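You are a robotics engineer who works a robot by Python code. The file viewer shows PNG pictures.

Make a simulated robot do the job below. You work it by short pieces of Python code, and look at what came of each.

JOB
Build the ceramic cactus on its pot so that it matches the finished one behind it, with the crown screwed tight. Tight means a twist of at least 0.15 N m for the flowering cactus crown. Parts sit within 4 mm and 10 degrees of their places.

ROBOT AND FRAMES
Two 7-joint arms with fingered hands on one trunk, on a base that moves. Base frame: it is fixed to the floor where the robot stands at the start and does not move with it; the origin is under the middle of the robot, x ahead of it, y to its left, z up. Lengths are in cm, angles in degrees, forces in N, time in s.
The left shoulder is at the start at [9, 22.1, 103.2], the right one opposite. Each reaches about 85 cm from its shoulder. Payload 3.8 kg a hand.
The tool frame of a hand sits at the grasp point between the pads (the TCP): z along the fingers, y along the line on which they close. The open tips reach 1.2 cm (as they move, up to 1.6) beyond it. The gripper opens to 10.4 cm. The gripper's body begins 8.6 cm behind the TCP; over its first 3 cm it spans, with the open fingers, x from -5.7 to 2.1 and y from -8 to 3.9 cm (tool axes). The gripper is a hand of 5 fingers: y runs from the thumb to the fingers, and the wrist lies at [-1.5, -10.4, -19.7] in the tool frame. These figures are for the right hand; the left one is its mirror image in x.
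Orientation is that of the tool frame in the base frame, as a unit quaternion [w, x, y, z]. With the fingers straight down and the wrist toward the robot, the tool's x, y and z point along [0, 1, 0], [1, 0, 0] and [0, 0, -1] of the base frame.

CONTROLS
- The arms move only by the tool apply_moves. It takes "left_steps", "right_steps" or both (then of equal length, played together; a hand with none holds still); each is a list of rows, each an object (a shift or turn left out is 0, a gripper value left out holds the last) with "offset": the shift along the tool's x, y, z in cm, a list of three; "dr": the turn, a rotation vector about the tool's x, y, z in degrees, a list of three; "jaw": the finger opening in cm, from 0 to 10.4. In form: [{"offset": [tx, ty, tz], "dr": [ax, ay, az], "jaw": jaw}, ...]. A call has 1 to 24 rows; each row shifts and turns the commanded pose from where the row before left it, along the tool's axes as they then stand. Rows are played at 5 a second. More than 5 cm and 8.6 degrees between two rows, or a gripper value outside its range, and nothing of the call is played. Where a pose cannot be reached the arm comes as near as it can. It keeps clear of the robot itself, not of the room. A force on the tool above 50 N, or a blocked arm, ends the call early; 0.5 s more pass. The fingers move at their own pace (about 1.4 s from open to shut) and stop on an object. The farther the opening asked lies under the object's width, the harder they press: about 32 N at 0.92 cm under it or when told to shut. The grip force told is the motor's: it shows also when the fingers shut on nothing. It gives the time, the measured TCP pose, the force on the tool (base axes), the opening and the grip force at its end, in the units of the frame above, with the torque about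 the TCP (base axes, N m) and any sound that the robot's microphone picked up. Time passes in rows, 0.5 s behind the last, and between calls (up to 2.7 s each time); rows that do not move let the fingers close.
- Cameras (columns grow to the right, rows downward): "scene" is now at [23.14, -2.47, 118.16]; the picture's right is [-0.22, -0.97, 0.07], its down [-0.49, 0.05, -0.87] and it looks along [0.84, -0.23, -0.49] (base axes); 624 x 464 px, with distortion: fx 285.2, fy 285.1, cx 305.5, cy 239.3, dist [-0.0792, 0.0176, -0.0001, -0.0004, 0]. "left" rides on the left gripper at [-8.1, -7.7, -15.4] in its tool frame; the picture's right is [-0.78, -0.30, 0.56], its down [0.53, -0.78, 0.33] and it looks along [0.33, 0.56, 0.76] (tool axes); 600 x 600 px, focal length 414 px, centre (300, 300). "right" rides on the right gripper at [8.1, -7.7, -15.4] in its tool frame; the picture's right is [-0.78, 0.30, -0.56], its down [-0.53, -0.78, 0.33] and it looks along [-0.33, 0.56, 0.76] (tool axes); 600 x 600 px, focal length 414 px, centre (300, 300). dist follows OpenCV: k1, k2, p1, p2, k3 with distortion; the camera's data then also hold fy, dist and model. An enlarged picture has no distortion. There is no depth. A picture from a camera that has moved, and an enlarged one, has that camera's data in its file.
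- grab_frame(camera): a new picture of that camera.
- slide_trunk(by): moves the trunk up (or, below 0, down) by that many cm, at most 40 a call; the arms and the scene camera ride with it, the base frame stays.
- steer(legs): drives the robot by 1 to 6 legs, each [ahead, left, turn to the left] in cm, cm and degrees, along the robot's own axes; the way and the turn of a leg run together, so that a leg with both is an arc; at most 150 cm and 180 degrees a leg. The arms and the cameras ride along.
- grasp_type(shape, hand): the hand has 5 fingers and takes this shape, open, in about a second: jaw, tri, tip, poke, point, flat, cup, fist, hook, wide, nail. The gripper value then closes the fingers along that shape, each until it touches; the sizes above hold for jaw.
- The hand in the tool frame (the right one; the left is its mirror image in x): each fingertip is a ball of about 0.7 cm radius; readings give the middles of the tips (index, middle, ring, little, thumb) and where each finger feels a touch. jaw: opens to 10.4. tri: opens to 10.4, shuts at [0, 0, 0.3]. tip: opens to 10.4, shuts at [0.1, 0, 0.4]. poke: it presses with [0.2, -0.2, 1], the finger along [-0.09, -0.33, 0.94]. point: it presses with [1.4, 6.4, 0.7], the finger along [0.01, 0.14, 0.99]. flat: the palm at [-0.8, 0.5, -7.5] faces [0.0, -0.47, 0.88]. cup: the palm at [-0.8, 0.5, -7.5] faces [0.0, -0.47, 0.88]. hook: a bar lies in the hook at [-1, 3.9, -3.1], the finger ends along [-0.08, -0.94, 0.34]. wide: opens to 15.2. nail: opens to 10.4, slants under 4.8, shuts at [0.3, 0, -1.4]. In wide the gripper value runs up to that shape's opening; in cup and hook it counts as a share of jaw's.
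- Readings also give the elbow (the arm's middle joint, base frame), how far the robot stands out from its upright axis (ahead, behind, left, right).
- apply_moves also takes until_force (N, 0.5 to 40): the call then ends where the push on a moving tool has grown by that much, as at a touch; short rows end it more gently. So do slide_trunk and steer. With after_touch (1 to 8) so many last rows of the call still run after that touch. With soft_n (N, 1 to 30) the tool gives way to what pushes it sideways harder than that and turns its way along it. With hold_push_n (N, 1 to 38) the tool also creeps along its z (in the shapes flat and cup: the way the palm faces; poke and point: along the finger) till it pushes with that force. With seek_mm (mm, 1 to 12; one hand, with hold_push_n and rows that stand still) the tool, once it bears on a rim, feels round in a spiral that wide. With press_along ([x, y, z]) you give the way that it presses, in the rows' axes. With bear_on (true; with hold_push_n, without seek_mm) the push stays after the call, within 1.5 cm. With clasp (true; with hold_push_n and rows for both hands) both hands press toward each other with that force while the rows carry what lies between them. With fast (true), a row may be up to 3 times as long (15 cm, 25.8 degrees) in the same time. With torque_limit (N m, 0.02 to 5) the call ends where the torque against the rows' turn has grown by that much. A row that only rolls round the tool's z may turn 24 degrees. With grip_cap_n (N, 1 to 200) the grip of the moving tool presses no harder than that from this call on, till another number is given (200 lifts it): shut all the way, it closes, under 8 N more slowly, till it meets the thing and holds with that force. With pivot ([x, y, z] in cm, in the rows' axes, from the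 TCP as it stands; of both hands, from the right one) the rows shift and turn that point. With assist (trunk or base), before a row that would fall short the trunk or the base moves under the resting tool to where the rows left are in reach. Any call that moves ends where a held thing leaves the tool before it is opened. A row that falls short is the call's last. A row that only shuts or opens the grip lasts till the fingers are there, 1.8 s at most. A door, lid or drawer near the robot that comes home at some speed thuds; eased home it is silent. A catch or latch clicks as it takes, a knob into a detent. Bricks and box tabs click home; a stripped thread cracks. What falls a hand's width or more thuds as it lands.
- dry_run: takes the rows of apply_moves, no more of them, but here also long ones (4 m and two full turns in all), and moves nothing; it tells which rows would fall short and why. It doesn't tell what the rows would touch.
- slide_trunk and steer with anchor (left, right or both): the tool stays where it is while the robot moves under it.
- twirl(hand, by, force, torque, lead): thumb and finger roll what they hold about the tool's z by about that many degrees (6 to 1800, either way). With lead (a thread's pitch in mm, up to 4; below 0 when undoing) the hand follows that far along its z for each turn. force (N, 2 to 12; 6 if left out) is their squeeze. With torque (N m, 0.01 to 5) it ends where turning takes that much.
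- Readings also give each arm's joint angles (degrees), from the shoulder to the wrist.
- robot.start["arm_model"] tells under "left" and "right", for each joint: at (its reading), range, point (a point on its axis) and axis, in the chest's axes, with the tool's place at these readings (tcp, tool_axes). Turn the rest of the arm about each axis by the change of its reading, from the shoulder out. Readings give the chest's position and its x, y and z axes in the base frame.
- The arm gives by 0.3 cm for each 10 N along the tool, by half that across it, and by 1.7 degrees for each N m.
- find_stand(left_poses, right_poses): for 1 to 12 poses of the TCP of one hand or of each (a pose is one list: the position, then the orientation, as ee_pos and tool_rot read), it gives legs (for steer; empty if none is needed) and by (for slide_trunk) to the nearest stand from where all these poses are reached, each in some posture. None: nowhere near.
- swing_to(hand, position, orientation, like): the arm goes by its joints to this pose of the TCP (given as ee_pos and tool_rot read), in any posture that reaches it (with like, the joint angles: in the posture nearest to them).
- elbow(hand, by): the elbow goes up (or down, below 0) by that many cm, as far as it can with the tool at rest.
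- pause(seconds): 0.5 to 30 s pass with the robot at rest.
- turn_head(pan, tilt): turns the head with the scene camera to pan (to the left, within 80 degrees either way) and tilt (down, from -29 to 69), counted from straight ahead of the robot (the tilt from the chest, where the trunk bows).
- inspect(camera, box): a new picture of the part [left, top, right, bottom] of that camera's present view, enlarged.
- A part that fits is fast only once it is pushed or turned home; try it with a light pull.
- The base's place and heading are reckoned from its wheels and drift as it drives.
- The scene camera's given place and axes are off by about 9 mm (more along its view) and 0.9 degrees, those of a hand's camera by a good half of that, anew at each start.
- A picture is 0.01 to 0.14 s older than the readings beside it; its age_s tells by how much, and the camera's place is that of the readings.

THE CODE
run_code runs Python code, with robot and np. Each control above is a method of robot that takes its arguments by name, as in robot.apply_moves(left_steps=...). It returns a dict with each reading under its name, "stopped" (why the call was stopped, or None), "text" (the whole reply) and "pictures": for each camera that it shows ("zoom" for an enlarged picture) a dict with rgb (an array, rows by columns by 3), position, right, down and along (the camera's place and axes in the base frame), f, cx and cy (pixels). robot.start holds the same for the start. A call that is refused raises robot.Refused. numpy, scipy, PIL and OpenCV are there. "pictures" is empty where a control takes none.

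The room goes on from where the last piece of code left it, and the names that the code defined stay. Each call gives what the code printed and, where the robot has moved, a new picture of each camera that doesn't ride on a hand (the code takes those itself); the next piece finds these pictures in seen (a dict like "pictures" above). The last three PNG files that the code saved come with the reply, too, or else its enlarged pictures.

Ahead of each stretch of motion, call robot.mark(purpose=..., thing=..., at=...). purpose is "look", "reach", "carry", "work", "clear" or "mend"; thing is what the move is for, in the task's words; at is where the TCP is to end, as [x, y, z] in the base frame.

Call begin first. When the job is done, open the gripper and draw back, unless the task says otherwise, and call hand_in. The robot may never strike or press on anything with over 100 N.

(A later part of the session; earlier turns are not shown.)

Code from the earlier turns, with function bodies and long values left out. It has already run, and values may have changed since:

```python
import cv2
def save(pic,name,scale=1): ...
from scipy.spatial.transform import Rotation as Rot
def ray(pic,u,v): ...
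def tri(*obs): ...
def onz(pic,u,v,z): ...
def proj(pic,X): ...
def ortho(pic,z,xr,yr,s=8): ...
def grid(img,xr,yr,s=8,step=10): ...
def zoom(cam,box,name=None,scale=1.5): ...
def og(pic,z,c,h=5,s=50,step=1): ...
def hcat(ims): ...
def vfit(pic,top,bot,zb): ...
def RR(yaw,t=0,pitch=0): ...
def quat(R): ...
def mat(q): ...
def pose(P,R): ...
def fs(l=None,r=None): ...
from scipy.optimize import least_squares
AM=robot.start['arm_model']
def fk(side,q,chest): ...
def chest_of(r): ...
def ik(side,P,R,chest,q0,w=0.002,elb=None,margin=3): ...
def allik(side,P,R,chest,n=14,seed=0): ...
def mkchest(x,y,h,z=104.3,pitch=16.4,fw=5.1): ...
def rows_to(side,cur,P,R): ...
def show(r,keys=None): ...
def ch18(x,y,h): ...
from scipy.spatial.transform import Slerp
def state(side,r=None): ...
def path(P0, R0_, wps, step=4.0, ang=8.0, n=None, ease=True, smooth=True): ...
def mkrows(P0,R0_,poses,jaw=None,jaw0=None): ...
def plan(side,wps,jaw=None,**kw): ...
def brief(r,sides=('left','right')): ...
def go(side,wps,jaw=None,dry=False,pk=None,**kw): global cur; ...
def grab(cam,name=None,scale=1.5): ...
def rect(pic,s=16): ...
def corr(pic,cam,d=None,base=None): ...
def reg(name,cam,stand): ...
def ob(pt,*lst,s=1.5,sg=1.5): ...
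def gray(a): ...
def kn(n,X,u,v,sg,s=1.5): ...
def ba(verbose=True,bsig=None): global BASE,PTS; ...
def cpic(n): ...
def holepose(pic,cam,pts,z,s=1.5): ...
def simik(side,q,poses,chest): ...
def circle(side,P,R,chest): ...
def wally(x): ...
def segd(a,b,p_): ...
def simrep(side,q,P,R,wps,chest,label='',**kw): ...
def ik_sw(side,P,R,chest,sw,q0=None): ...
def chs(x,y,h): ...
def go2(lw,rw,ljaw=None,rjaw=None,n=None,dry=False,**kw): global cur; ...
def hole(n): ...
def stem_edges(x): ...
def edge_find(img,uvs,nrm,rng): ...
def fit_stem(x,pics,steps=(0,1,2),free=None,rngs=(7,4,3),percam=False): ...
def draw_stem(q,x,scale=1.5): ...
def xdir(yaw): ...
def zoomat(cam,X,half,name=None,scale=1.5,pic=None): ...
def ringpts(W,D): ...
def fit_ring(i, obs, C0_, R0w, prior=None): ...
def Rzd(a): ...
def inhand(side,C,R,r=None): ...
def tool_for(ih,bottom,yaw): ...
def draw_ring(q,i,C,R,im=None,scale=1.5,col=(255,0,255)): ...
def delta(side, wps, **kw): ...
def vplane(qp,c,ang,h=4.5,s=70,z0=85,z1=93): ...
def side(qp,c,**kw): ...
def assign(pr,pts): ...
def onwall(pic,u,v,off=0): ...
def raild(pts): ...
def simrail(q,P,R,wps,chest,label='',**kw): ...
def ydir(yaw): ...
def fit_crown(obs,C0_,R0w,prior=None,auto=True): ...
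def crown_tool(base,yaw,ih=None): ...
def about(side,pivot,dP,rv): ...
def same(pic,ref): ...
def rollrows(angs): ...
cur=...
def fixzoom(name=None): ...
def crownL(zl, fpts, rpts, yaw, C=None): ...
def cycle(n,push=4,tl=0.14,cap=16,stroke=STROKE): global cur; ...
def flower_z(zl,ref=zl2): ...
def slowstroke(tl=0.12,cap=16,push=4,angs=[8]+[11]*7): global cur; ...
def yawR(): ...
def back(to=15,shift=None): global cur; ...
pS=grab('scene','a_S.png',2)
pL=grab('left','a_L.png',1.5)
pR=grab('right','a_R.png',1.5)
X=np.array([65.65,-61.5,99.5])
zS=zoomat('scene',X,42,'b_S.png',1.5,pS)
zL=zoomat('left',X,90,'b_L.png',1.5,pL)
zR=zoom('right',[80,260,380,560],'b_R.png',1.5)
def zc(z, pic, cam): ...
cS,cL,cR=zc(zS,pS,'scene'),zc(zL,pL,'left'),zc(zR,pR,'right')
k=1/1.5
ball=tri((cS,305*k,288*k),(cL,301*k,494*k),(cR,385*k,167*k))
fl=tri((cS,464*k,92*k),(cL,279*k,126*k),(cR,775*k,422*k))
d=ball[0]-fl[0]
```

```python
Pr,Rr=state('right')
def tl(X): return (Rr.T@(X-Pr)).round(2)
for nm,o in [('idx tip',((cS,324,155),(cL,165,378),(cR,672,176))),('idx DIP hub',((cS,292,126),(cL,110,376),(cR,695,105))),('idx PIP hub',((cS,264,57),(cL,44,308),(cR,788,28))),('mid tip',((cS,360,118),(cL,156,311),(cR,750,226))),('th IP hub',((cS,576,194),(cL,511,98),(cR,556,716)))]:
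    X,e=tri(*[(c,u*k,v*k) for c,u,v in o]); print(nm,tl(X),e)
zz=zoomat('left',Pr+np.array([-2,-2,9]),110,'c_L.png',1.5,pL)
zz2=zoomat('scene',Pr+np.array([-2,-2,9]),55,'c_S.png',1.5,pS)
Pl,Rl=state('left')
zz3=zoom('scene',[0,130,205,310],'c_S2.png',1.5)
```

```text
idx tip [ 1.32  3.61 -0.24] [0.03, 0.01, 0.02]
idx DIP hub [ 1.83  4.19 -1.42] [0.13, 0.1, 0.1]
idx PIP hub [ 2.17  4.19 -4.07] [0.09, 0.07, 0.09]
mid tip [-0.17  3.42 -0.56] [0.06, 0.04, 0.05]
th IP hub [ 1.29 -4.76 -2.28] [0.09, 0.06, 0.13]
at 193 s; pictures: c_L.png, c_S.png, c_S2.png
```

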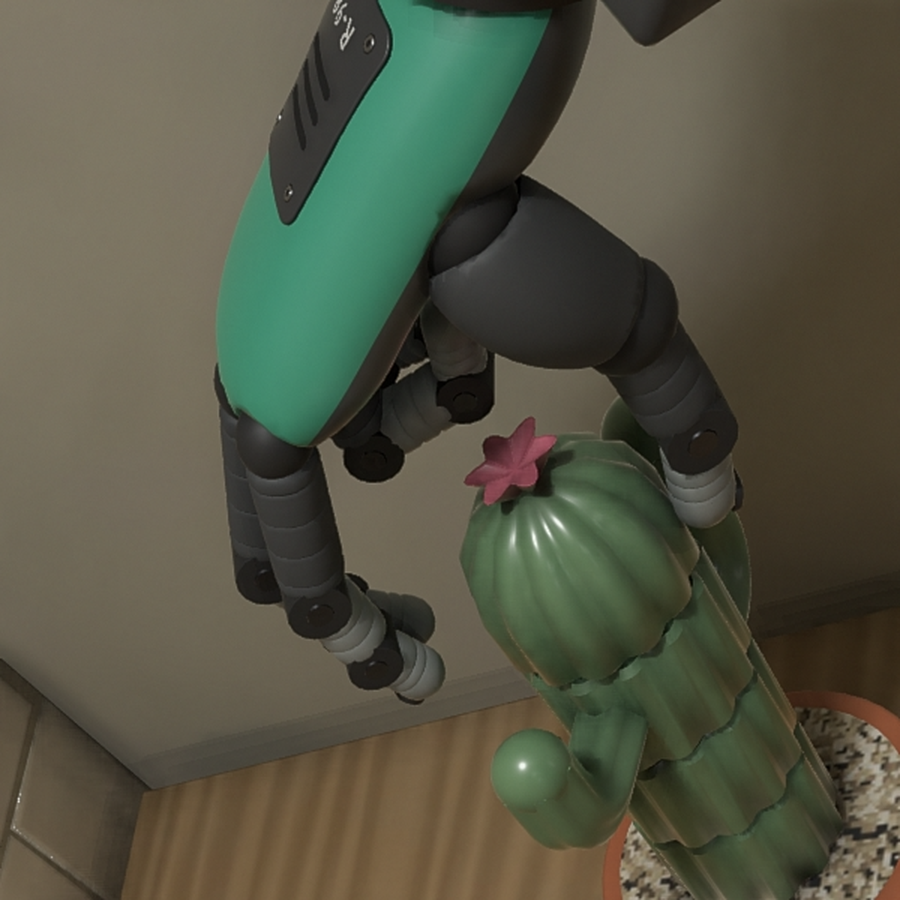

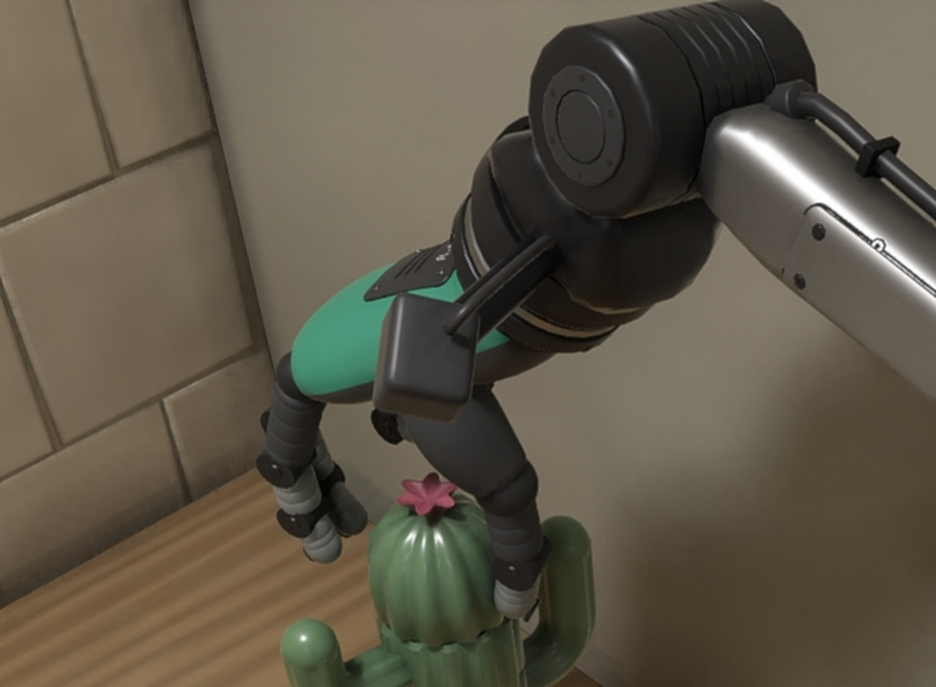

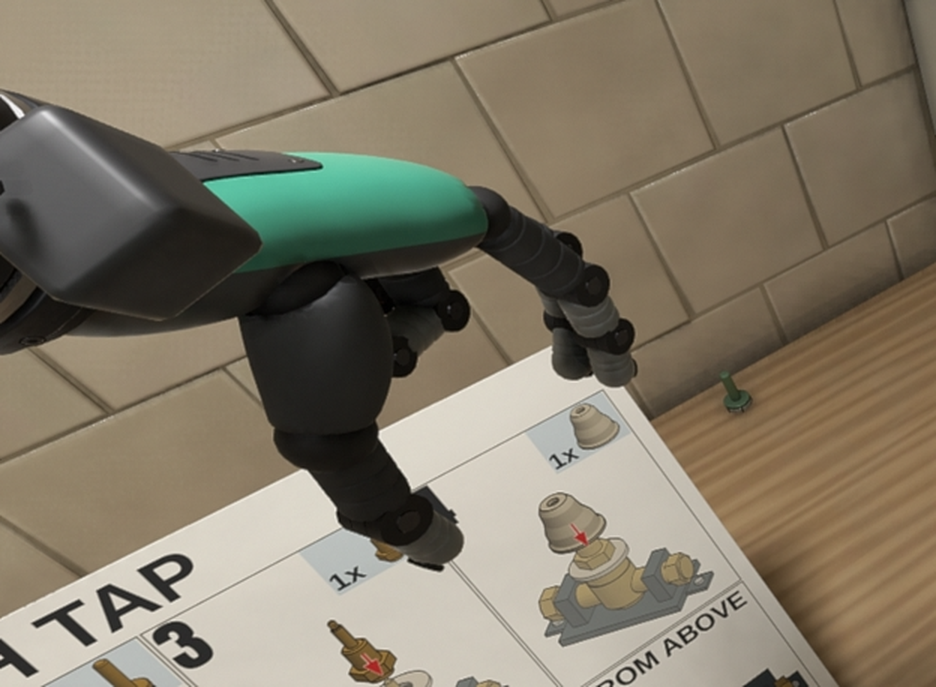

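```python
AX=np.array([65.55,-62.6]); AY=80.0
def chain(pts,rs,n=4):
    o=[]
    for i in range(len(pts)-1):
        for u in np.linspace(0,1,n,endpoint=(i==len(pts)-2)):
            o.append(list(np.array(pts[i])*(1-u)+np.array(pts[i+1])*u)+[rs[i]*(1-u)+rs[i+1]*u])
    return o
def handS(w,side):
    h=w/2+0.7; d=h-3.95
    S={}
    S['index']=chain([(0.85,h,0.42),(0.9,4.5+d*0.9,-0.9),(1.0,4.6+d*0.5,-3.4),(1.1,2.8,-7.3)],[0.72,0.8,0.92,1.05])
    S['middle']=chain([(-0.9,h,0.42),(-0.9,4.6+d*0.9,-0.9),(-0.9,4.9+d*0.5,-3.4),(-0.9,3.0,-7.5)],[0.72,0.8,0.92,1.05])
    S['ring']=chain([(-2.53,-0.78,-5.5),(-2.6,0,-4.2),(-2.8,2.3,-4.0),(-2.9,2.8,-7.7)],[0.7,0.8,0.9,1.0])
    S['little']=chain([(-3.69,-1.0,-6.25),(-3.9,-0.4,-5.0),(-4.4,1.6,-5.0),(-4.7,2.2,-8.2)],[0.7,0.75,0.85,1.0])
    S['thumb']=chain([(0.07,-h,0.27),(0.05,-4.4-d,-1.6),(0.2,-3.6-d*0.6,-4.6),(0.3,-2.2,-7),(0.4,-1,-9.5)],[0.75,0.95,1.3,2.0,1.6])
    S['palm']=chain([(0.3,2,-8.7),(0.2,-3,-12.5)],[1.9,2.2])+chain([(-1.7,2,-8.8),(-1.5,-3,-12.5)],[1.9,2.4])+chain([(-3.9,1.6,-9),(-3.3,-3,-12.5)],[1.9,2.2])
    S['flange']=chain([(-1.5,-5.5,-14.5),(-1.5,-10.4,-19.7)],[4.3,4.8])
    S['cam']=chain([(8.1,-7.7,-15.4),(8.7,-8.8,-17),(2,-9,-18)],[2.2,2.3,0.8])
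    out={}
    for k_,v in S.items():
        v=np.array(v,float)
        if side=='left': v[:,0]*=-1
        out[k_]=v
    return out
def world(S,P,R): return {k_:np.c_[P+v[:,:3]@R.T,v[:,3]] for k_,v in S.items()}
def dv(a): return np.array([np.cos(np.radians(a)),np.sin(np.radians(a)),0])
def cactus(ax,ay):
    c=np.array([ax[0],ax[1],0]); Zv=np.array([0,0,1.]); s=dv(ay); l=-s
    return {'stem':np.array(chain([c+Zv*91,c+Zv*105.5],[2.7,2.7],15)+[list(c+Zv*107.5)+[1.3]]),
      'short':np.array(chain([c+s*2.7+Zv*101.22,c+s*4.3+Zv*101.22,c+s*5.25+Zv*101.6,c+s*5.6+Zv*102.5,c+s*5.6+Zv*104.2],[1]*5)),
      'long':np.array(chain([c+l*2.7+Zv*97.3,c+l*4.5+Zv*97.3,c+l*5.5+Zv*97.7,c+l*5.9+Zv*98.7,c+l*5.9+Zv*102.9],[1]*5))}
def ss(A,B): return (np.linalg.norm(A[:,None,:3]-B[None,:,:3],axis=2)-A[:,None,3]-B[None,:,3]).min()
def spot(A,ax):
    r=np.hypot(A[:,0]-ax[0],A[:,1]-ax[1])-5.5; z=A[:,2]-91.7
    return (np.where((r>0)&(z>0),np.hypot(r,z),np.maximum(r,z))-A[:,3]).min()
SIGN=np.array([[62+14*u,y,86+26.4*u,0.5] for u in np.linspace(0,1,16) for y in np.arange(-42,0,2.)])
MOD=np.vstack(list(cactus((53.8,-28.7),90).values()))
CH=chest_of(cur)
def armS(pts): return np.array(chain([pts[1],pts[3]],[5.5,5.5],8)+chain([pts[3],pts[5]],[5,3.3],10)+[list(pts[5])+[4.8]])
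def clear(P,R,q,w,ay=AY,Rst=None):
    H=world(handS(w,'left'),P,R); pts=fk('left',q,CH)[2]; H['arm']=armS(pts)
    Pr,Rr=Rst or state('right'); RH=np.vstack(list(world(handS(6.4,'right'),Pr,Rr).values())+[armS(fk('right',np.array(cur['right_joint angles']),CH)[2])])
    C=cactus(AX,ay); o={}
    for nm,f in [('stem',lambda A:ss(A,C['stem'])),('short',lambda A:ss(A,C['short'])),('long',lambda A:ss(A,C['long'])),('pot',lambda A:spot(A,AX)),('model',lambda A:min(ss(A,MOD),spot(A,(53.8,-28.7)))),('sign',lambda A:ss(A,SIGN)),('right',lambda A:ss(A,RH)),('table',lambda A:(A[:,2]-A[:,3]).min()-86)]:
        v={k_:f(A) for k_,A in H.items()}; k_=min(v,key=v.get); o[nm]=(v[k_],k_)
    return o
def check(P,R,q,wps,w,**kw):
    ps=path(P,R,wps,**kw); o=simik('left',q,ps,CH); best={}
    for i,((p_,r_),a) in enumerate(zip(ps,o)):
        for nm,(v,k_) in clear(p_,r_,a[0],w).items():
            if nm not in best or v<best[nm][0]: best[nm]=(round(v,2),k_,i)
    print('n',len(ps),'err %.2f'%max(a[1] for a in o),'q',o[-1][0].round(0),'elb',o[-1][2][3].round(0),'wr',o[-1][2][5].round(0),'sh-wr %.1f'%np.linalg.norm(o[-1][2][5]-o[-1][2][1])); print('   ',best)
    return o[-1][0]
Pl,Rl=state('left'); ql=np.array(cur['left_joint angles'])
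for yw in (16,22,28):
  for t_,zg in ((-80,96.95),(-76,96.7)):
    Rg=RR(yw,t_); ap=dv(yw-90); G=np.array([AX[0],AX[1],zg])-ap*0.4; PRE=G-ap*7.5
    Rm=Slerp([0,1],Rot.from_matrix([Rl,Rg]))(0.7).as_matrix()
    print('== yaw',yw,t_)
    q1=check(Pl,Rl,ql,[((60,-47,113),Rm),(PRE+[0,0,5],Rg),(PRE,Rg)],7.6)
    q2=check(PRE,Rg,q1,[(G,Rg)],7.6,step=0.8)
    G2=np.array([AX[0],AX[1],zg])-dv(yw+11-90)*0.4
    q3,e,pts=ik('left',G2,RR(yw+11,t_),CH,q2); print('   turned: err %.2f'%e,q3.round(0),'sh-wr %.1f'%np.linalg.norm(pts[5]-pts[1]))
```

```text
== yaw 16 -80
n 16 err 0.52 q [ -5.  -4. -22.  86. -90. -23. 171.] elb [ 32. -11. 107.] wr [ 48. -39. 100.] sh-wr 49.5
    {'stem': (np.float64(5.19), 'index', 14), 'short': (np.float64(1.88), 'index', 13), 'long': (np.float64(8.84), 'thumb', 15), 'pot': (np.float64(4.74), 'middle', 15), 'model': (np.float64(0.57), 'flange', 13), 'sign': (np.float64(2.71), 'palm', 15), 'right': (np.float64(6.21), 'index', 13), 'table': (np.float64(6.64), 'little', 15)}
n 11 err 0.95 q [  8. -10. -22.  70. -90. -25. 171.] elb [ 36. -18. 108.] wr [ 50. -46. 100.] sh-wr 54.3
    {'stem': (np.float64(1.06), 'thumb', 10), 'short': (np.float64(1.14), 'index', 10), 'long': (np.float64(2.45), 'thumb', 10), 'pot': (np.float64(1.1), 'little', 10), 'model': (np.float64(1.38), 'flange', 0), 'sign': (np.float64(2.91), 'palm', 0), 'right': (np.float64(5.32), 'index', 10), 'table': (np.float64(6.64), 'little', 10)}
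   turned: err 1.76 [  9. -15. -23.  67. -90. -38. 169.] sh-wr 54.9
== yaw 16 -76
n 16 err 0.01 q [ -1.   5. -32.  86. -77. -33. 168.] elb [ 37.  -9. 107.] wr [ 48. -39. 100.] sh-wr 49.3
    {'stem': (np.float64(5.15), 'index', 15), 'short': (np.float64(1.83), 'index', 13), 'long': (np.float64(8.85), 'thumb', 15), 'pot': (np.float64(4.57), 'middle', 15), 'model': (np.float64(0.93), 'flange', 13), 'sign': (np.float64(2.8), 'palm', 15), 'right': (np.float64(6.25), 'index', 13), 'table': (np.float64(6.79), 'little', 15)}
n 11 err 0.01 q [ 11.  -5. -30.  68. -83. -31. 171.] elb [ 38. -17. 108.] wr [ 50. -46. 100.] sh-wr 54.6
    {'stem': (np.float64(1.08), 'thumb', 10), 'short': (np.float64(0.96), 'index', 10), 'long': (np.float64(2.47), 'thumb', 10), 'pot': (np.float64(1.34), 'little', 10), 'model': (np.float64(1.5), 'flange', 0), 'sign': (np.float64(2.99), 'palm', 0), 'right': (np.float64(5.37), 'index', 10), 'table': (np.float64(6.79), 'little', 0)}
   turned: err 0.78 [ 10. -15. -24.  65. -90. -40. 169.] sh-wr 55.4
== yaw 22 -80
n 16 err 0.73 q [ -5.  -5. -26.  85. -90. -33. 171.] elb [ 32. -12. 107.] wr [ 46. -41. 100.] sh-wr 49.9
    {'stem': (np.float64(5.19), 'index', 14), 'short': (np.float64(1.97), 'index', 13), 'long': (np.float64(8.63), 'thumb', 15), 'pot': (np.float64(4.74), 'middle', 15), 'model': (np.float64(2.11), 'flange', 12), 'sign': (np.float64(4.28), 'palm', 15), 'right': (np.float64(6.66), 'index', 13), 'table': (np.float64(6.64), 'little', 15)}
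n 11 err 1.22 q [  9. -12. -24.  68. -90. -33. 171.] elb [ 35. -19. 109.] wr [ 49. -48. 101.] sh-wr 54.7
    {'stem': (np.float64(1.06), 'thumb', 10), 'short': (np.float64(1.13), 'index', 10), 'long': (np.float64(2.17), 'thumb', 10), 'pot': (np.float64(1.1), 'little', 10), 'model': (np.float64(3.99), 'flange', 0), 'sign': (np.float64(4.4), 'palm', 0), 'right': (np.float64(5.44), 'index', 10), 'table': (np.float64(6.64), 'little', 10)}
   turned: err 2.21 [ 11. -17. -24.  65. -90. -45. 169.] sh-wr 55.6
== yaw 22 -76
n 16 err 0.00 q [  3.   7. -41.  84. -75. -47. 171.] elb [ 38. -10. 107.] wr [ 46. -41. 100.] sh-wr 50.0
    {'stem': (np.float64(5.14), 'index', 14), 'short': (np.float64(1.92), 'index', 13), 'long': (np.float64(8.64), 'thumb', 15), 'pot': (np.float64(4.57), 'middle', 15), 'model': (np.float64(2.79), 'flange', 12), 'sign': (np.float64(4.37), 'palm', 15), 'right': (np.float64(6.68), 'index', 13), 'table': (np.float64(6.79), 'little', 15)}
n 11 err 0.23 q [ 10. -12. -25.  66. -90. -35. 171.] elb [ 36. -19. 109.] wr [ 48. -48. 100.] sh-wr 55.2
    {'stem': (np.float64(1.08), 'thumb', 10), 'short': (np.float64(0.93), 'index', 10), 'long': (np.float64(2.2), 'thumb', 10), 'pot': (np.float64(1.34), 'little', 10), 'model': (np.float64(4.08), 'flange', 0), 'sign': (np.float64(4.47), 'palm', 0), 'right': (np.float64(5.53), 'index', 10), 'table': (np.float64(6.79), 'little', 0)}
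   turned: err 1.24 [ 12. -18. -24.  63. -90. -47. 169.] sh-wr 56.1
== yaw 28 -80
n 17 err 1.01 q [ -4.  -7. -29.  82. -90. -42. 171.] elb [ 32. -13. 107.] wr [ 44. -43. 100.] sh-wr 50.6
    {'stem': (np.float64(5.19), 'index', 15), 'short': (np.float64(2.08), 'index', 14), 'long': (np.float64(8.41), 'thumb', 16), 'pot': (np.float64(4.74), 'middle', 16), 'model': (np.float64(3.74), 'flange', 13), 'sign': (np.float64(5.82), 'palm', 16), 'right': (np.float64(6.7), 'thumb', 14), 'table': (np.float64(6.64), 'little', 16)}
n 11 err 1.56 q [ 10. -14. -25.  66. -90. -41. 171.] elb [ 35. -20. 109.] wr [ 47. -49. 101.] sh-wr 55.3
    {'stem': (np.float64(1.06), 'thumb', 10), 'short': (np.float64(1.09), 'index', 10), 'long': (np.float64(1.89), 'thumb', 10), 'pot': (np.float64(1.1), 'little', 10), 'model': (np.float64(6.38), 'flange', 0), 'sign': (np.float64(5.89), 'palm', 0), 'right': (np.float64(5.57), 'index', 10), 'table': (np.float64(6.64), 'little', 10)}
   turned: err 2.75 [ 12. -19. -24.  62. -90. -52. 169.] sh-wr 56.3
== yaw 28 -76
n 17 err 0.04 q [  0.  -2. -36.  81. -83. -49. 171.] elb [ 35. -12. 107.] wr [ 43. -43. 100.] sh-wr 51.0
    {'stem': (np.float64(5.15), 'index', 16), 'short': (np.float64(2.02), 'index', 14), 'long': (np.float64(8.42), 'thumb', 16), 'pot': (np.float64(4.57), 'middle', 16), 'model': (np.float64(4.24), 'flange', 13), 'sign': (np.float64(5.99), 'palm', 16), 'right': (np.float64(6.79), 'thumb', 14), 'table': (np.float64(6.79), 'little', 16)}
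n 11 err 0.58 q [ 11. -14. -26.  64. -90. -42. 171.] elb [ 35. -20. 109.] wr [ 47. -50. 101.] sh-wr 55.8
    {'stem': (np.float64(1.08), 'thumb', 10), 'short': (np.float64(1.01), 'index', 10), 'long': (np.float64(1.92), 'thumb', 10), 'pot': (np.float64(1.34), 'little', 10), 'model': (np.float64(6.43), 'flange', 0), 'sign': (np.float64(6.05), 'palm', 0), 'right': (np.float64(5.68), 'index', 10), 'table': (np.float64(6.79), 'little', 0)}
   turned: err 1.80 [ 14. -20. -24.  59. -90. -53. 169.] sh-wr 56.8
at 193 s; pictures: none, as the robot has not moved
```

```python
yw,t_,zg=25,-79,96.9
Rg=RR(yw,t_); ap=dv(yw-90); G=np.array([AX[0],AX[1],zg])-ap*0.4; PRE=G-ap*7.5
def jcheck(q0,q1,w,n=20,show=False):
    best={}
    for i,u in enumerate(np.linspace(0,1,n+1)):
        q=q0*(1-u)+q1*u; p_,r_,pts=fk('left',q,CH)
        if show: print('     ',p_.round(1),'wr',pts[5].round(0),'z',r_[:,2].round(2))
        for nm,(v,k_) in clear(p_,r_,q,w).items():
            if nm not in best or v<best[nm][0]: best[nm]=(float(round(v,1)),k_,i)
    print('   ',best)
for elb in [(35,-12,107),(45,-12,112),(50,-12,118),(52,-14,124)]:
    for up in (0,6):
        q,e,pts=ik('left',PRE+[0,0,up],Rg,CH,np.array([20,20,-40,80,90,40,-9.]),elb=np.array(elb))
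        print(up,q.round(0),'%.2f'%e,pts[3].round(0)); jcheck(ql,q,7.6)
Rm=Slerp([0,1],Rot.from_matrix([Rl,Rg]))(0.7).as_matrix()
go('left',[((60,-47,113),Rm),(PRE+[0,0,5],Rg),(PRE,Rg),(G,Rg),(np.array([AX[0],AX[1],zg])-dv(yw+11-90)*0.4,RR(yw+11,t_))],dry=True)
```

```text
0 [  0.   1. -36.  81.  94.  45.  -3.] 0.00 [ 35. -11. 107.]
    {'stem': (1.8, 'middle', 17), 'short': (0.2, 'index', 19), 'long': (7.7, 'thumb', 19), 'pot': (4.7, 'middle', 20), 'model': (-2.7, 'arm', 15), 'sign': (5.1, 'palm', 20), 'right': (-1.5, 'middle', 15), 'table': (6.7, 'little', 20)}
6 [ -1.   1. -35.  94. 104.  47. -18.] 0.00 [ 35. -11. 107.]
    {'stem': (3.9, 'middle', 19), 'short': (1.0, 'middle', 19), 'long': (10.0, 'thumb', 20), 'pot': (10.1, 'middle', 20), 'model': (0.2, 'arm', 15), 'sign': (7.5, 'palm', 20), 'right': (-1.5, 'thumb', 14), 'table': (12.7, 'little', 20)}
0 [ 16.  15. -61.  81. 115.  64.   3.] 0.00 [ 45. -11. 109.]
    {'stem': (0.4, 'middle', 17), 'short': (-0.5, 'index', 18), 'long': (7.7, 'thumb', 19), 'pot': (4.7, 'middle', 20), 'model': (-3.0, 'arm', 16), 'sign': (5.1, 'palm', 20), 'right': (-2.4, 'middle', 7), 'table': (6.7, 'little', 20)}
6 [ 15.  17. -57.  94. 120.  66.  -8.] 0.00 [ 45.  -9. 109.]
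    {'stem': (3.5, 'middle', 18), 'short': (0.5, 'middle', 19), 'long': (10.0, 'thumb', 20), 'pot': (10.1, 'middle', 20), 'model': (-0.3, 'arm', 17), 'sign': (7.5, 'palm', 20), 'right': (-1.5, 'thumb', 14), 'table': (12.7, 'little', 20)}
0 [ 30.  20. -80.  81. 129.  75.  10.] 0.00 [ 50. -12. 112.]
    {'stem': (-1.0, 'middle', 17), 'short': (-1.3, 'index', 18), 'long': (6.6, 'middle', 18), 'pot': (4.7, 'middle', 20), 'model': (-2.5, 'arm', 17), 'sign': (5.1, 'palm', 20), 'right': (-2.8, 'index', 13), 'table': (6.7, 'little', 20)}
6 [ 30.  23. -75.  94. 132.  77.   0.] 0.00 [ 51. -11. 113.]
    {'stem': (2.4, 'middle', 18), 'short': (-0.2, 'middle', 19), 'long': (10.0, 'thumb', 20), 'pot': (10.1, 'middle', 20), 'model': (-0.2, 'arm', 19), 'sign': (7.5, 'palm', 20), 'right': (-1.7, 'ring', 12), 'table': (12.7, 'little', 20)}
0 [ 43.  20. -97.  81. 141.  82.  18.] 0.00 [ 54. -15. 115.]
    {'stem': (-1.9, 'index', 17), 'short': (-1.1, 'index', 18), 'long': (5.1, 'middle', 16), 'pot': (4.7, 'middle', 20), 'model': (-2.3, 'arm', 18), 'sign': (5.1, 'palm', 20), 'right': (-2.9, 'ring', 9), 'table': (6.7, 'little', 20)}
6 [ 44.  25. -92.  94. 143.  85.   9.] 0.00 [ 55. -13. 116.]
    {'stem': (1.0, 'middle', 18), 'short': (-0.9, 'middle', 19), 'long': (9.1, 'middle', 18), 'pot': (10.1, 'middle', 20), 'model': (-0.2, 'arm', 20), 'sign': (7.5, 'palm', 20), 'right': (-2.9, 'middle', 14), 'table': (12.7, 'little', 20)}
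20 left hand would fall short: row 17, 18, 19, 20 (row 17: joint 7 at its end (1 is at the shoulder); short by 2.8 cm and 0.0 degrees; another posture of the arm reaches the last pose; with assist the robot looks for a place from which the rows are in reach)
left fingertips at the last pose, as now bent (base frame): [[69.0, -60.2, 97.7], [68.8, -59.9, 96.0], [61.3, -57.9, 95.5], [60.6, -57.3, 94.6], [61.9, -65.0, 96.9]]
at 193 s; pictures: scene
```

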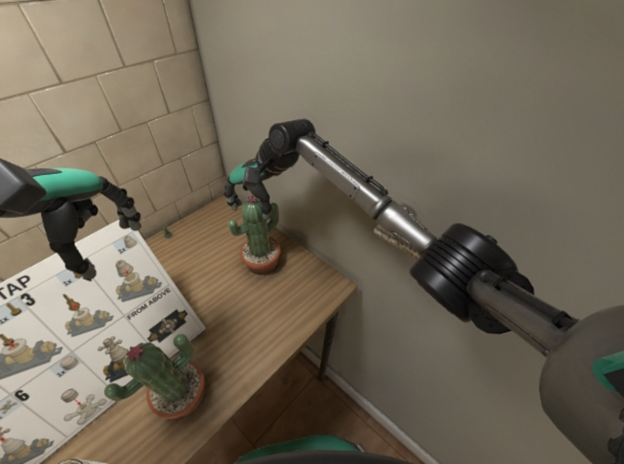

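```python
qP,e,pts=ik('left',PRE,Rg,CH,np.array([5,5,-40,81,98,50,0.]),elb=np.array((37,-11,107)))
print(qP.round(0),pts[3])
Pr,Rr=state('right'); RH=np.vstack(list(world(handS(6.4,'right'),Pr,Rr).values())+[armS(fk('right',np.array(cur['right_joint angles']),CH)[2])])
CAC=np.vstack(list(cactus(AX,AY).values())); HS=np.vstack(list(handS(7.6,'left').values()))
def dists(q):
    P,R,pts=fk('left',q,CH); A=np.vstack([np.c_[P+HS[:,:3]@R.T,HS[:,3]],armS(pts)])
    return P,R,np.array([ss(A,CAC),ss(A,MOD),ss(A,SIGN),ss(A,RH)]),pts
N=16; us=np.linspace(0,1,N+1)
def qs(x): return np.array([ql*(1-u)+qP*u+x[:7]*np.sin(np.pi*u)+x[7:14]*np.sin(2*np.pi*u)+x[14:]*np.sin(3*np.pi*u) for u in us])
def f(x):
    Q=qs(x); o=[dists(q) for q in Q]; P=np.array([a[0] for a in o]); D=np.array([a[2] for a in o])
    tgt=np.array([[min(5,2.3+8*(1-u)),min(5,3.2+12*(1-u)),4.5,6] for u in us])
    rot=np.array([np.degrees(Rot.from_matrix(o[i][1].T@o[i+1][1]).magnitude()) for i in range(N)])
    return np.r_[3*np.maximum(tgt-D,0).ravel(),0.6*np.diff(P,axis=0).ravel(),0.25*rot,0.5*np.diff(P,2,axis=0).ravel(),0.02*x]
s=least_squares(f,np.zeros(21),max_nfev=25,x_scale=5)
Q=qs(s.x); POS=[]
for q in Q:
    P,R,D,pts=dists(q); POS.append((P,R)); print(q.round(0),P.round(1),'z',R[:,2].round(2),'wr',pts[5].round(0),'elb',pts[3].round(0),D.round(1))
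```

```text
[  3.   4. -40.  81.  98.  49.  -2.] [ 37.05 -10.95 107.22]
[ 43.  66. -31. 138.  66. -83.  37.] [ 60.1 -34.9 121.2] z [ 0.  0. -1.] wr [ 56. -25. 141.] elb [ 59.   5. 128.] [23.1 12.2 14.1 14.4]
[ 39.  66. -28. 137.  64. -74.  37.] [ 60.8 -37.3 122. ] z [-0.   -0.14 -0.99] wr [ 57. -25. 140.] elb [ 58.   6. 128.] [22.3 13.2 14.3 12.7]
[ 34.  67. -25. 136.  63. -65.  37.] [ 61.8 -39.3 122.6] z [-0.02 -0.27 -0.96] wr [ 58. -24. 139.] elb [ 58.   6. 127.] [22.  14.5 14.3 11.7]
[ 30.  67. -23. 133.  64. -56.  36.] [ 63.2 -40.7 122.9] z [-0.06 -0.38 -0.92] wr [ 60. -24. 138.] elb [ 57.   7. 127.] [21.7 15.6 13.9 11.5]
[ 25.  68. -21. 129.  67. -46.  35.] [ 64.8 -41.7 122.8] z [-0.12 -0.49 -0.86] wr [ 63. -23. 135.] elb [ 57.   8. 127.] [21.2 16.6 13.  11.9]
[ 21.  68. -20. 124.  74. -35.  30.] [ 66.3 -42.6 122.5] z [-0.19 -0.6  -0.78] wr [ 65. -23. 133.] elb [ 56.   8. 126.] [20.9 17.5 11.9 12.7]
[ 17.  67. -20. 120.  83. -23.  23.] [ 67.4 -43.5 122.4] z [-0.23 -0.72 -0.65] wr [ 67. -22. 129.] elb [ 55.   8. 125.] [21.  18.1 10.5 13.4]
[ 12.  63. -21. 118.  94. -11.  11.] [ 68.  -44.6 122.8] z [-0.23 -0.84 -0.49] wr [ 67. -22. 126.] elb [ 54.   8. 123.] [19.9 17.   9.6 13.2]
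[  8.  58. -21. 119. 106.   1.  -3.] [ 68.2 -45.6 123.2] z [-0.15 -0.94 -0.32] wr [ 65. -23. 122.] elb [ 53.   7. 120.] [18.9 12.8  9.  11.6]
[  4.  49. -22. 121. 117.  13. -20.] [ 68.  -46.3 123.1] z [-0.02 -0.98 -0.19] wr [ 61. -25. 119.] elb [ 51.   6. 117.] [18.   8.3  8.7 10. ]
[  1.  40. -23. 124. 126.  24. -35.] [ 67.3 -47.  122.4] z [ 0.12 -0.98 -0.14] wr [ 57. -28. 118.] elb [ 47.   4. 113.] [17.1  5.1  8.4  8.4]
[ -2.  30. -24. 126. 131.  33. -48.] [ 66.4 -47.6 121. ] z [ 0.23 -0.96 -0.15] wr [ 53. -30. 118.] elb [ 44.   1. 110.] [15.9  4.6  8.4  6.8]
[ -3.  21. -26. 125. 132.  40. -53.] [ 65.6 -48.7 118.7] z [ 0.29 -0.94 -0.19] wr [ 50. -32. 118.] elb [ 41.  -2. 108.] [14.   5.2  8.7  5.7]
[ -3.  13. -29. 120. 129.  44. -51.] [ 65.  -50.3 115. ] z [ 0.34 -0.91 -0.23] wr [ 49. -35. 116.] elb [ 38.  -5. 108.] [10.8  5.   7.3  5.9]
[ -2.   8. -32. 111. 121.  47. -41.] [ 64.5 -52.4 109.9] z [ 0.38 -0.89 -0.25] wr [ 47. -38. 112.] elb [ 37.  -7. 107.] [6.6 4.4 6.6 6.7]
[  0.   5. -36.  97. 111.  49. -23.] [ 63.7 -54.3 103.6] z [ 0.41 -0.88 -0.23] wr [ 46. -41. 106.] elb [ 37.  -9. 107.] [2.6 3.7 6.2 6. ]
[  3.   4. -40.  81.  98.  49.  -2.] [ 62.2 -55.4  96.9] z [ 0.41 -0.89 -0.19] wr [ 44. -42.  99.] elb [ 37. -11. 107.] [3.5 4.9 5.1 8.9]
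at 193 s; pictures: none, as the robot has not moved
```

```python
Gend=(np.array([AX[0],AX[1],zg])-dv(yw+11-90)*0.4,RR(yw+11,t_))
ps=path(Pl,Rl,POS[1:],step=4.5,ang=8.2,ease=False); print(len(ps))
rows=mkrows(Pl,Rl,ps+[(G,Rg),Gend])
print(len(rows)); r=robot.dry_run(left_steps=rows[:24]); print(r['text']); print([k_ for k_ in r])
for q in (Q[8],Q[12]):
    P,R,_=fk('left',q,CH); print(np.r_[P,Rot.from_matrix(R).as_quat()[[3,0,1,2]]].round(3))
```

```text
20
22
every row is in reach
left fingertips at the last pose, as now bent (base frame): [[69.0, -60.2, 97.7], [68.8, -59.9, 96.0], [61.3, -57.9, 95.5], [60.7, -57.4, 94.6], [61.9, -65.1, 96.9]]
['stopped', 'text', 'every row is in reach', 'left fingertips at the last pose, as now bent (base frame)', 'pictures']
[ 68.22 -45.55 123.16   0.51   0.76   0.28  -0.29]
[ 65.55 -48.67 118.66   0.57   0.55   0.54  -0.29]
at 193 s; pictures: scene
```

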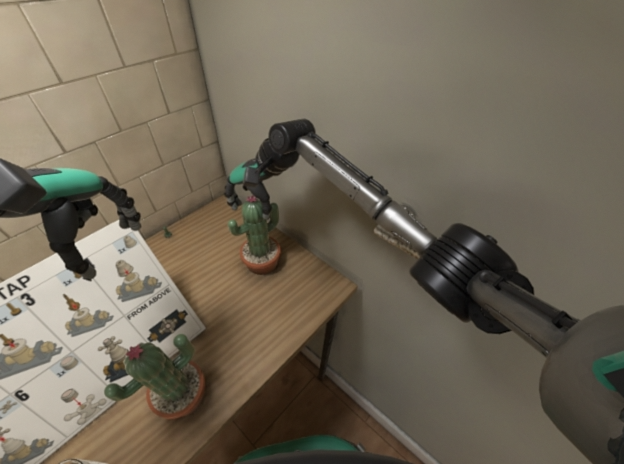

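```python
c=corr(pS,'scene'); print(onz(c,75,461,86),onz(c,75,461,95))
save(robot.start['pictures']['scene'],'st.png',2)
import glob,os
print(sorted(glob.glob('*.png'),key=os.path.getmtime)[:40])
print(os.getcwd())
```

```text
[58.52 -8.65 86.  ] [ 53.83 -12.18  95.  ]
['c.png', 's.png', 'a.png', 'b.png', 'r.png', 'l.png', 'z2.png', 'z3.png', 'yL.png', 'yS.png', 'zL.png', 'zS.png', 'z1.png', 'a_S.png', 'a_L.png', 'a_R.png', 'b_S.png', 'b_L.png', 'b_R.png', 'c_L.png', 'c_S.png', 'c_S2.png', 'st.png']
/workdir/runs/start0
at 193 s; pictures: st.png
```

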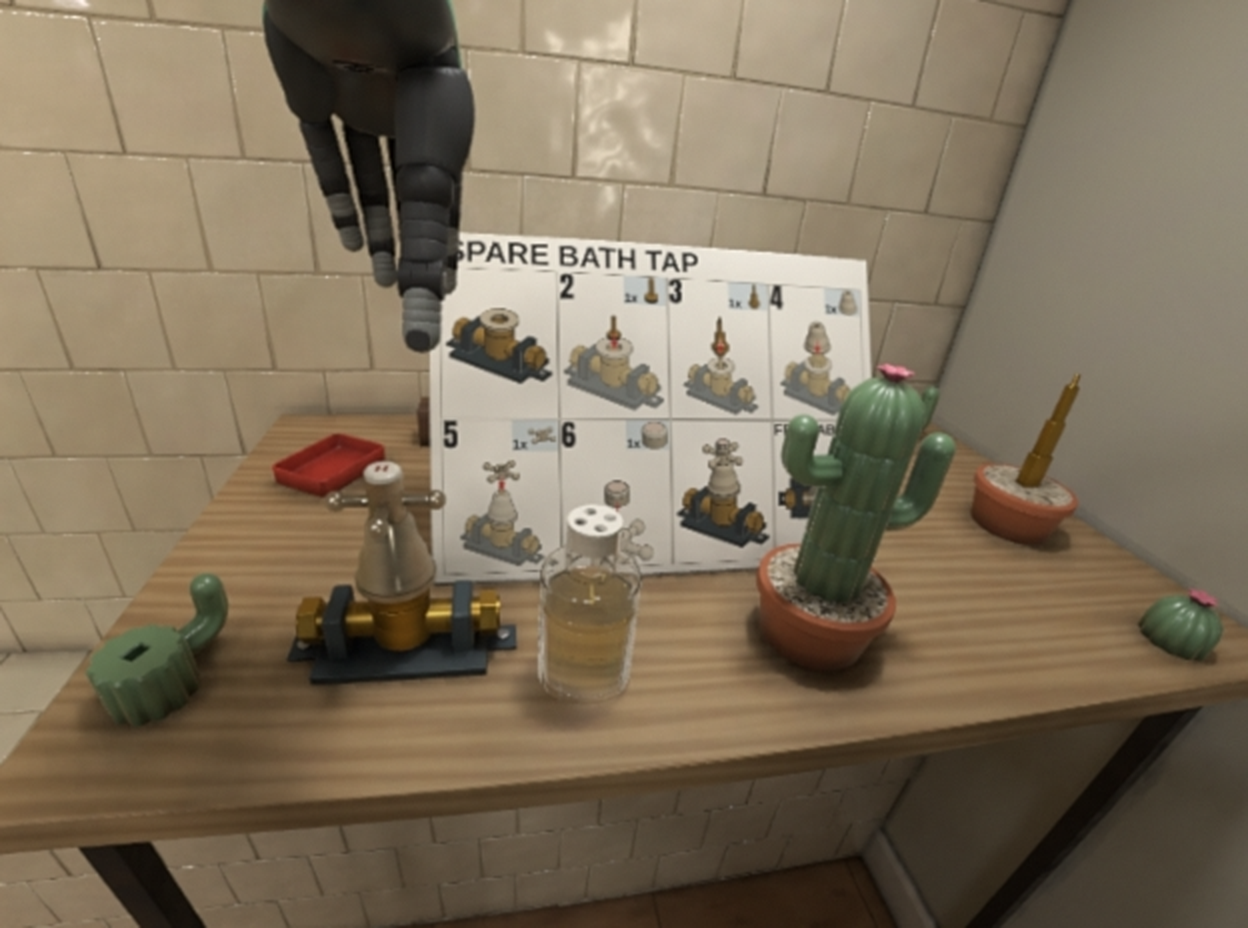

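```python
c0=robot.start['pictures']['scene']
for nm,b,tp in [('bottle',(586,672),(594,520)),('tap',(400,650),(383,468))]:
    B=onz(c0,b[0]/2,b[1]/2,86); o,d=ray(c0,tp[0]/2,tp[1]/2); T_=o+d*np.hypot(*(B-o)[:2])/np.hypot(*d[:2]); print(nm,B.round(1),T_.round(1),'to shoulder',np.linalg.norm(T_-fk('left',ql,CH)[2][1]).round(1))
pts=fk('left',ql,CH)[2]; print('upper arm',np.linalg.norm(pts[3]-pts[1]),pts[1])
ps1=path(Pl,Rl,POS[1:13],step=4.5,ang=8.2,ease=True); rows=mkrows(Pl,Rl,ps1,jaw=7.6)
print(len(rows),max(np.linalg.norm(r_['dr']) for r_ in rows),max(np.linalg.norm(r_['offset']) for r_ in rows))
print(robot.dry_run(left_steps=rows)['text'])
```

```text
bottle [51.  -9.2 86. ] [51.  -9.1 99.2] to shoulder 40.8
tap [55.1  4.  86. ] [ 55.3   3.2 101.1] to shoulder 42.7
upper arm 29.34885532435037 [ 34.23  -8.72 136.34]
16 7.760357469744145 2.2813132067431323
every row is in reach
left fingertips at the last pose, as now bent (base frame): [[69.3, -48.3, 120.8], [69.7, -47.8, 119.1], [63.9, -42.9, 117.2], [63.8, -42.1, 116.2], [61.6, -49.9, 117.2]]
at 193 s; pictures: scene
```

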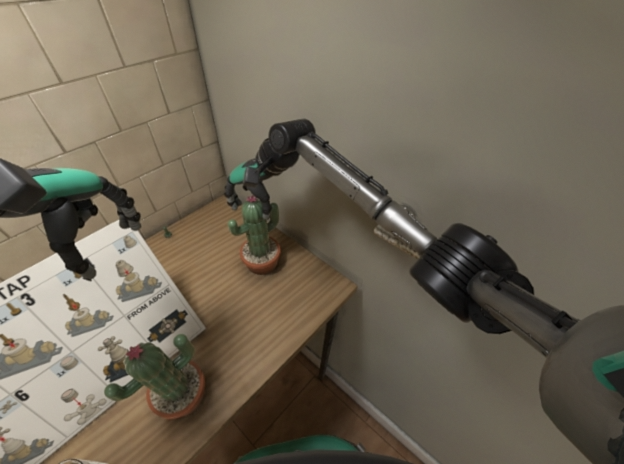

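```python
robot.mark(purpose='reach',thing='cactus middle ring (to steady the cactus)',at=[float(v) for v in G])
Pr,Rr=state('right'); sh=np.array([AX[0],AX[1],Pr[2]])+Rr[:,1]*0.38-Pr; sh[2]=0; print(sh)
rr=[{'offset':(Rr.T@sh).tolist()}]+[{'offset':[0,0,0]}]*(len(rows)-1)
cur=robot.apply_moves(left_steps=rows,right_steps=rr); brief(cur); print(cur['chest position'])
pL=grab('left','d_L.png',1.5)
```

```text
[-0.25 -0.09  0.  ]
t 197.7 stopped: None base [19.66, -25.62, -37.9] out [65.3, 37.5, 46.4, 33.9]
  left [65.65, -48.46, 118.7] yaw 13.7 z [ 0.29 -0.94 -0.19] F [0.3, 0.3, 0.6] T [0.01, -0.01, -0.02] w 7.56 g 0.1 elb [49.78, 0.57, 113.49] q [10.9, 39.3, -42.4, 125.3, 132.9, 54.5, -34.9]
  right [65.93, -62.43, 105.29] yaw 13.6 z [ 0.01 -0.   -1.  ] F [-0.5, 0.5, 0.6] T [0.01, 0.0, 0.0] w 6.43 g 0.1 elb [23.69, -61.24, 120.28] q [52.4, 11.8, -43.1, 66.7, 52.0, -67.0, -19.8]
  | left joints allow a turn about the tool's z of: [320.0, -50.0]
  | right joints allow a turn about the tool's z of: [120.0, -40.0]
  | stops so far: 1
[17.59, -23.69, 136.2]
at 198 s; pictures: scene, d_L.png
```

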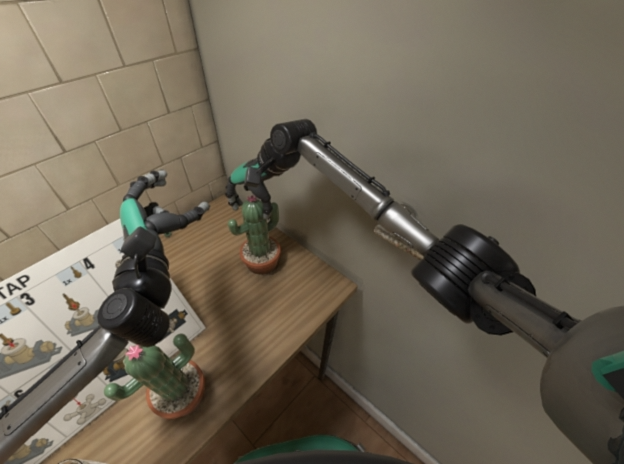

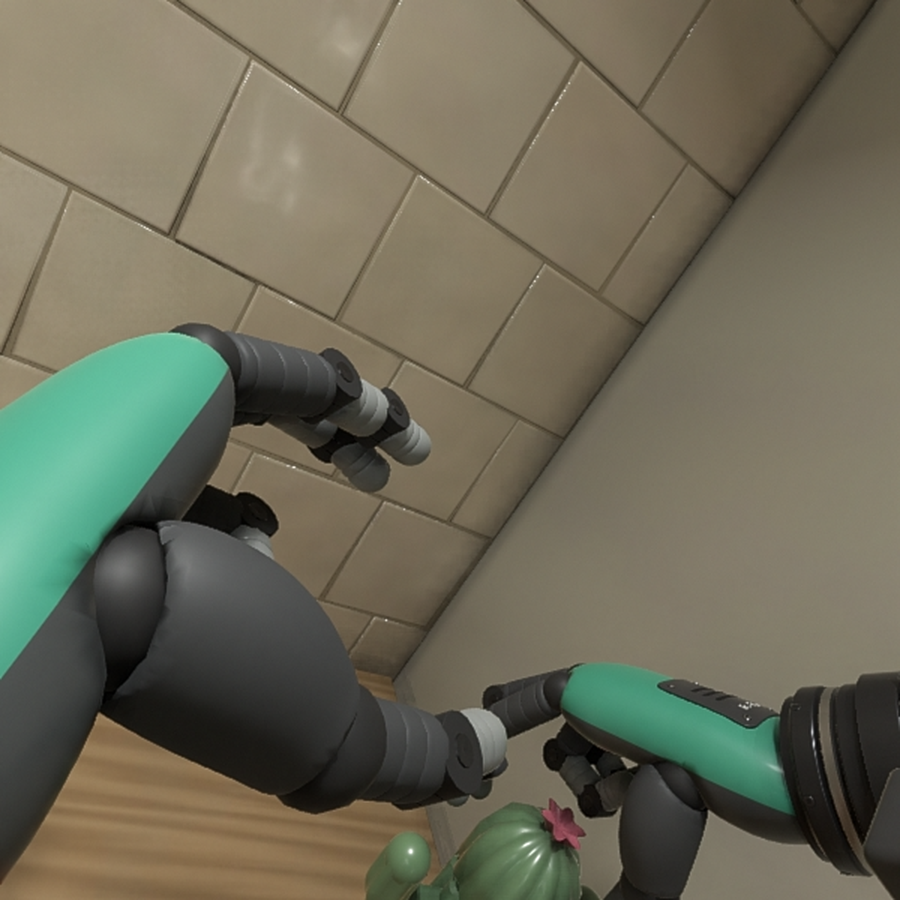

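```python
CH=chest_of(cur); Pl,Rl=state('left'); ql=np.array(cur['left_joint angles'])
pS=seen['scene']; c=corr(pS,'scene'); P_,R_,pts=fk('left',ql,CH); print(pts.round(1),P_)
im=cv2.resize(pS['rgb'],None,fx=2.5,fy=2.5,interpolation=cv2.INTER_CUBIC).copy()
A=np.vstack([np.c_[P_+HS[:,:3]@R_.T,HS[:,3]],armS(pts)[8:],MOD])
for a in A:
    dd=(a[:3]-c['position'])@c['along']
    if dd>5:
        uv=proj(c,a[:3])[0]*2.5; cv2.circle(im,(int(uv[0]),int(uv[1])),int(a[3]/np.linalg.norm(a[:3]-c['position'])*285*2.5*np.linalg.norm(a[:3]-c['position'])/dd),(255,255,0),1)
save(im[350:,:900],'e.png')
W2=POS[13:]
check(Pl,Rl,ql,W2,7.6)
for elb in [(35,-12,107),(40,-11,107),(45,-12,112),(50,-12,118)]:
    o=[]
    for P,R in W2+[(G,Rg),Gend]:
        q,e,p=ik('left',P,R,CH,ql,elb=np.array(elb)); o.append((p[3].round(0).tolist(),round(float(ss(armS(p),MOD)),1)))
    print(o)
```

```text
[[ 30.1 -14.1 136.2]
 [ 34.3  -8.7 136.2]
 [ 38.7  -5.1 129.5]
 [ 49.9   0.6 113.2]
 [ 51.3 -10.2 113.1]
 [ 50.6 -32.  117.7]
 [ 54.9 -35.3 117.9]] [ 65.61 -48.52 118.66]
n 7 err 0.00 q [ 12.  12. -54.  82. 111.  60.   1.] elb [ 42. -10. 108.] wr [ 44. -42.  99.] sh-wr 50.9
    {'stem': (np.float64(5.17), 'thumb', 4), 'short': (np.float64(2.42), 'index', 4), 'long': (np.float64(8.52), 'thumb', 6), 'pot': (np.float64(4.7), 'middle', 6), 'model': (np.float64(2.05), 'arm', 3), 'sign': (np.float64(5.08), 'palm', 6), 'right': (np.float64(5.81), 'thumb', 0), 'table': (np.float64(6.68), 'little', 6)}
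[([34.0, -7.0, 107.0], 5.5), ([35.0, -8.0, 107.0], 4.8), ([36.0, -10.0, 107.0], 4.9), ([37.0, -11.0, 107.0], 5.8), ([39.0, -19.0, 109.0], 4.5), ([39.0, -22.0, 111.0], 6.2)]
[([39.0, -5.0, 107.0], 4.9), ([40.0, -7.0, 107.0], 3.9), ([40.0, -9.0, 107.0], 3.4), ([40.0, -10.0, 108.0], 4.4), ([42.0, -18.0, 109.0], 3.1), ([41.0, -22.0, 111.0], 5.0)]
[([45.0, -3.0, 109.0], 4.3), ([46.0, -5.0, 109.0], 2.6), ([46.0, -8.0, 109.0], 1.6), ([46.0, -11.0, 109.0], 2.1), ([45.0, -18.0, 110.0], 1.0), ([43.0, -22.0, 112.0], 3.3)]
[([53.0, -2.0, 114.0], 4.2), ([53.0, -6.0, 114.0], 1.9), ([52.0, -9.0, 113.0], -0.2), ([51.0, -12.0, 112.0], -0.3), ([49.0, -19.0, 113.0], -1.0), ([46.0, -23.0, 113.0], 1.9)]
at 198 s; pictures: e.png
```

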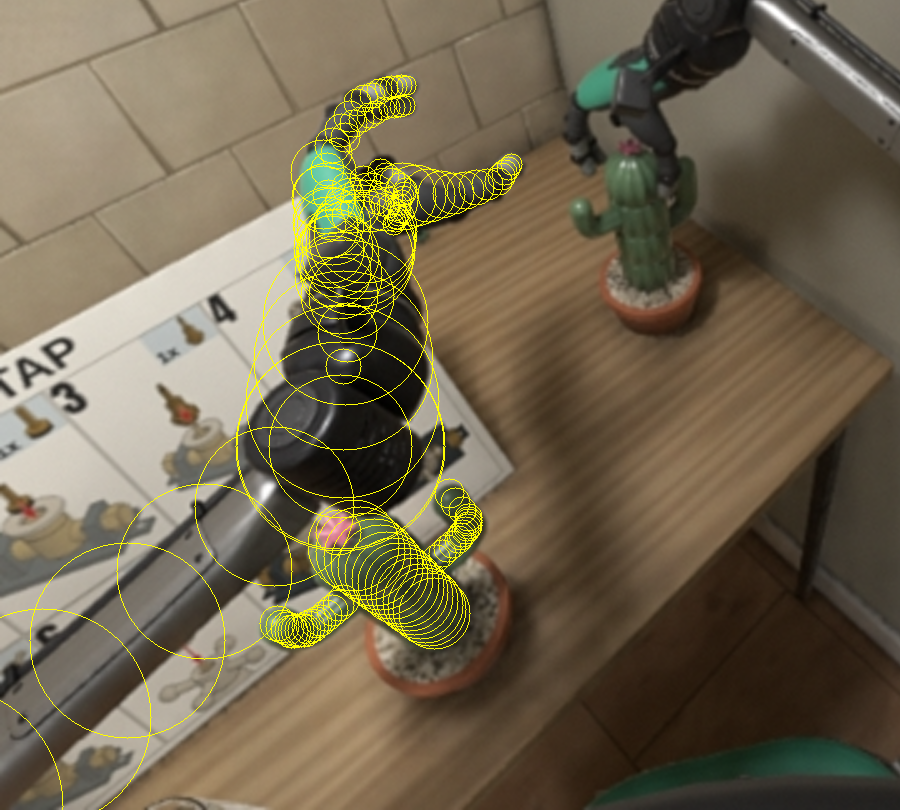

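```python
yw,t_,zg=30,-79,96.9
Rg=RR(yw,t_); ap=dv(yw-90); G=np.array([AX[0],AX[1],zg])-ap*0.4; PRE=G-ap*7.5
Gend=(np.array([AX[0],AX[1],zg])-dv(yw+11-90)*0.4,RR(yw+11,t_))
W2=[((63.6,-50.8,113.5),RR(26,-79)),((61.4,-54.2,104),RR(30,-79)),(PRE+[0,0,0]-ap*0.3,Rg)]
q1=check(Pl,Rl,ql,W2,7.6,step=3.5,ang=6)
q2=check(PRE,Rg,q1,[(G,Rg)],7.6,step=0.8)
for elb in [(45,-12,112),(50,-12,118),(55,-12,122)]:
    o=[]
    for P,R in path(Pl,Rl,W2,step=3.5,ang=6)+[(G,Rg),Gend]:
        q,e,p=ik('left',P,R,CH,ql,elb=np.array(elb)); o.append(round(float(ss(armS(p),MOD)),1))
    print(o,p[3].round(0),q.round(0))
go('left',W2+[(G,Rg),Gend],dry=True)
```

```text
n 10 err 0.00 q [ 12.   8. -55.  79. 109.  66.   1.] elb [ 41. -12. 108.] wr [ 43. -44.  99.] sh-wr 51.6
    {'stem': (np.float64(5.45), 'index', 9), 'short': (np.float64(2.61), 'index', 7), 'long': (np.float64(8.62), 'thumb', 9), 'pot': (np.float64(4.87), 'middle', 9), 'model': (np.float64(4.53), 'arm', 5), 'sign': (np.float64(6.39), 'palm', 9), 'right': (np.float64(5.25), 'thumb', 2), 'table': (np.float64(6.68), 'little', 9)}
n 11 err 0.00 q [ 24.  -2. -54.  58. 110.  61.   5.] elb [ 43. -20. 110.] wr [ 46. -50.  99.] sh-wr 57.1
    {'stem': (np.float64(1.06), 'thumb', 10), 'short': (np.float64(1.05), 'index', 10), 'long': (np.float64(1.8), 'thumb', 10), 'pot': (np.float64(1.17), 'little', 10), 'model': (np.float64(2.9), 'arm', 10), 'sign': (np.float64(6.46), 'palm', 0), 'right': (np.float64(5.56), 'index', 10), 'table': (np.float64(6.68), 'little', 0)}
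[5.2, 5.1, 5.2, 5.0, 4.3, 3.7, 3.3, 3.2, 3.2, 3.2, 1.9, 4.7] [ 42. -24. 113.] [ 31. -10. -61.  45. 118.  74.  11.]
[5.4, 5.0, 4.9, 4.4, 3.5, 2.2, 1.3, 0.9, 0.4, 0.5, 0.3, 3.7] [ 44. -25. 114.] [ 37.  -7. -74.  45. 132.  79.  15.]
[5.4, 5.6, 5.4, 4.8, 3.7, 2.1, 1.1, 0.1, -0.7, -0.8, -0.1, 3.4] [ 46. -25. 115.] [ 42.  -6. -85.  45. 143.  82.  18.]
12 every row is in reach
left fingertips at the last pose, as now bent (base frame): [[69.0, -59.9, 97.7], [68.8, -59.6, 95.9], [60.8, -58.5, 95.5], [60.2, -58.0, 94.5], [61.9, -65.7, 96.8]]
at 198 s; pictures: scene
```

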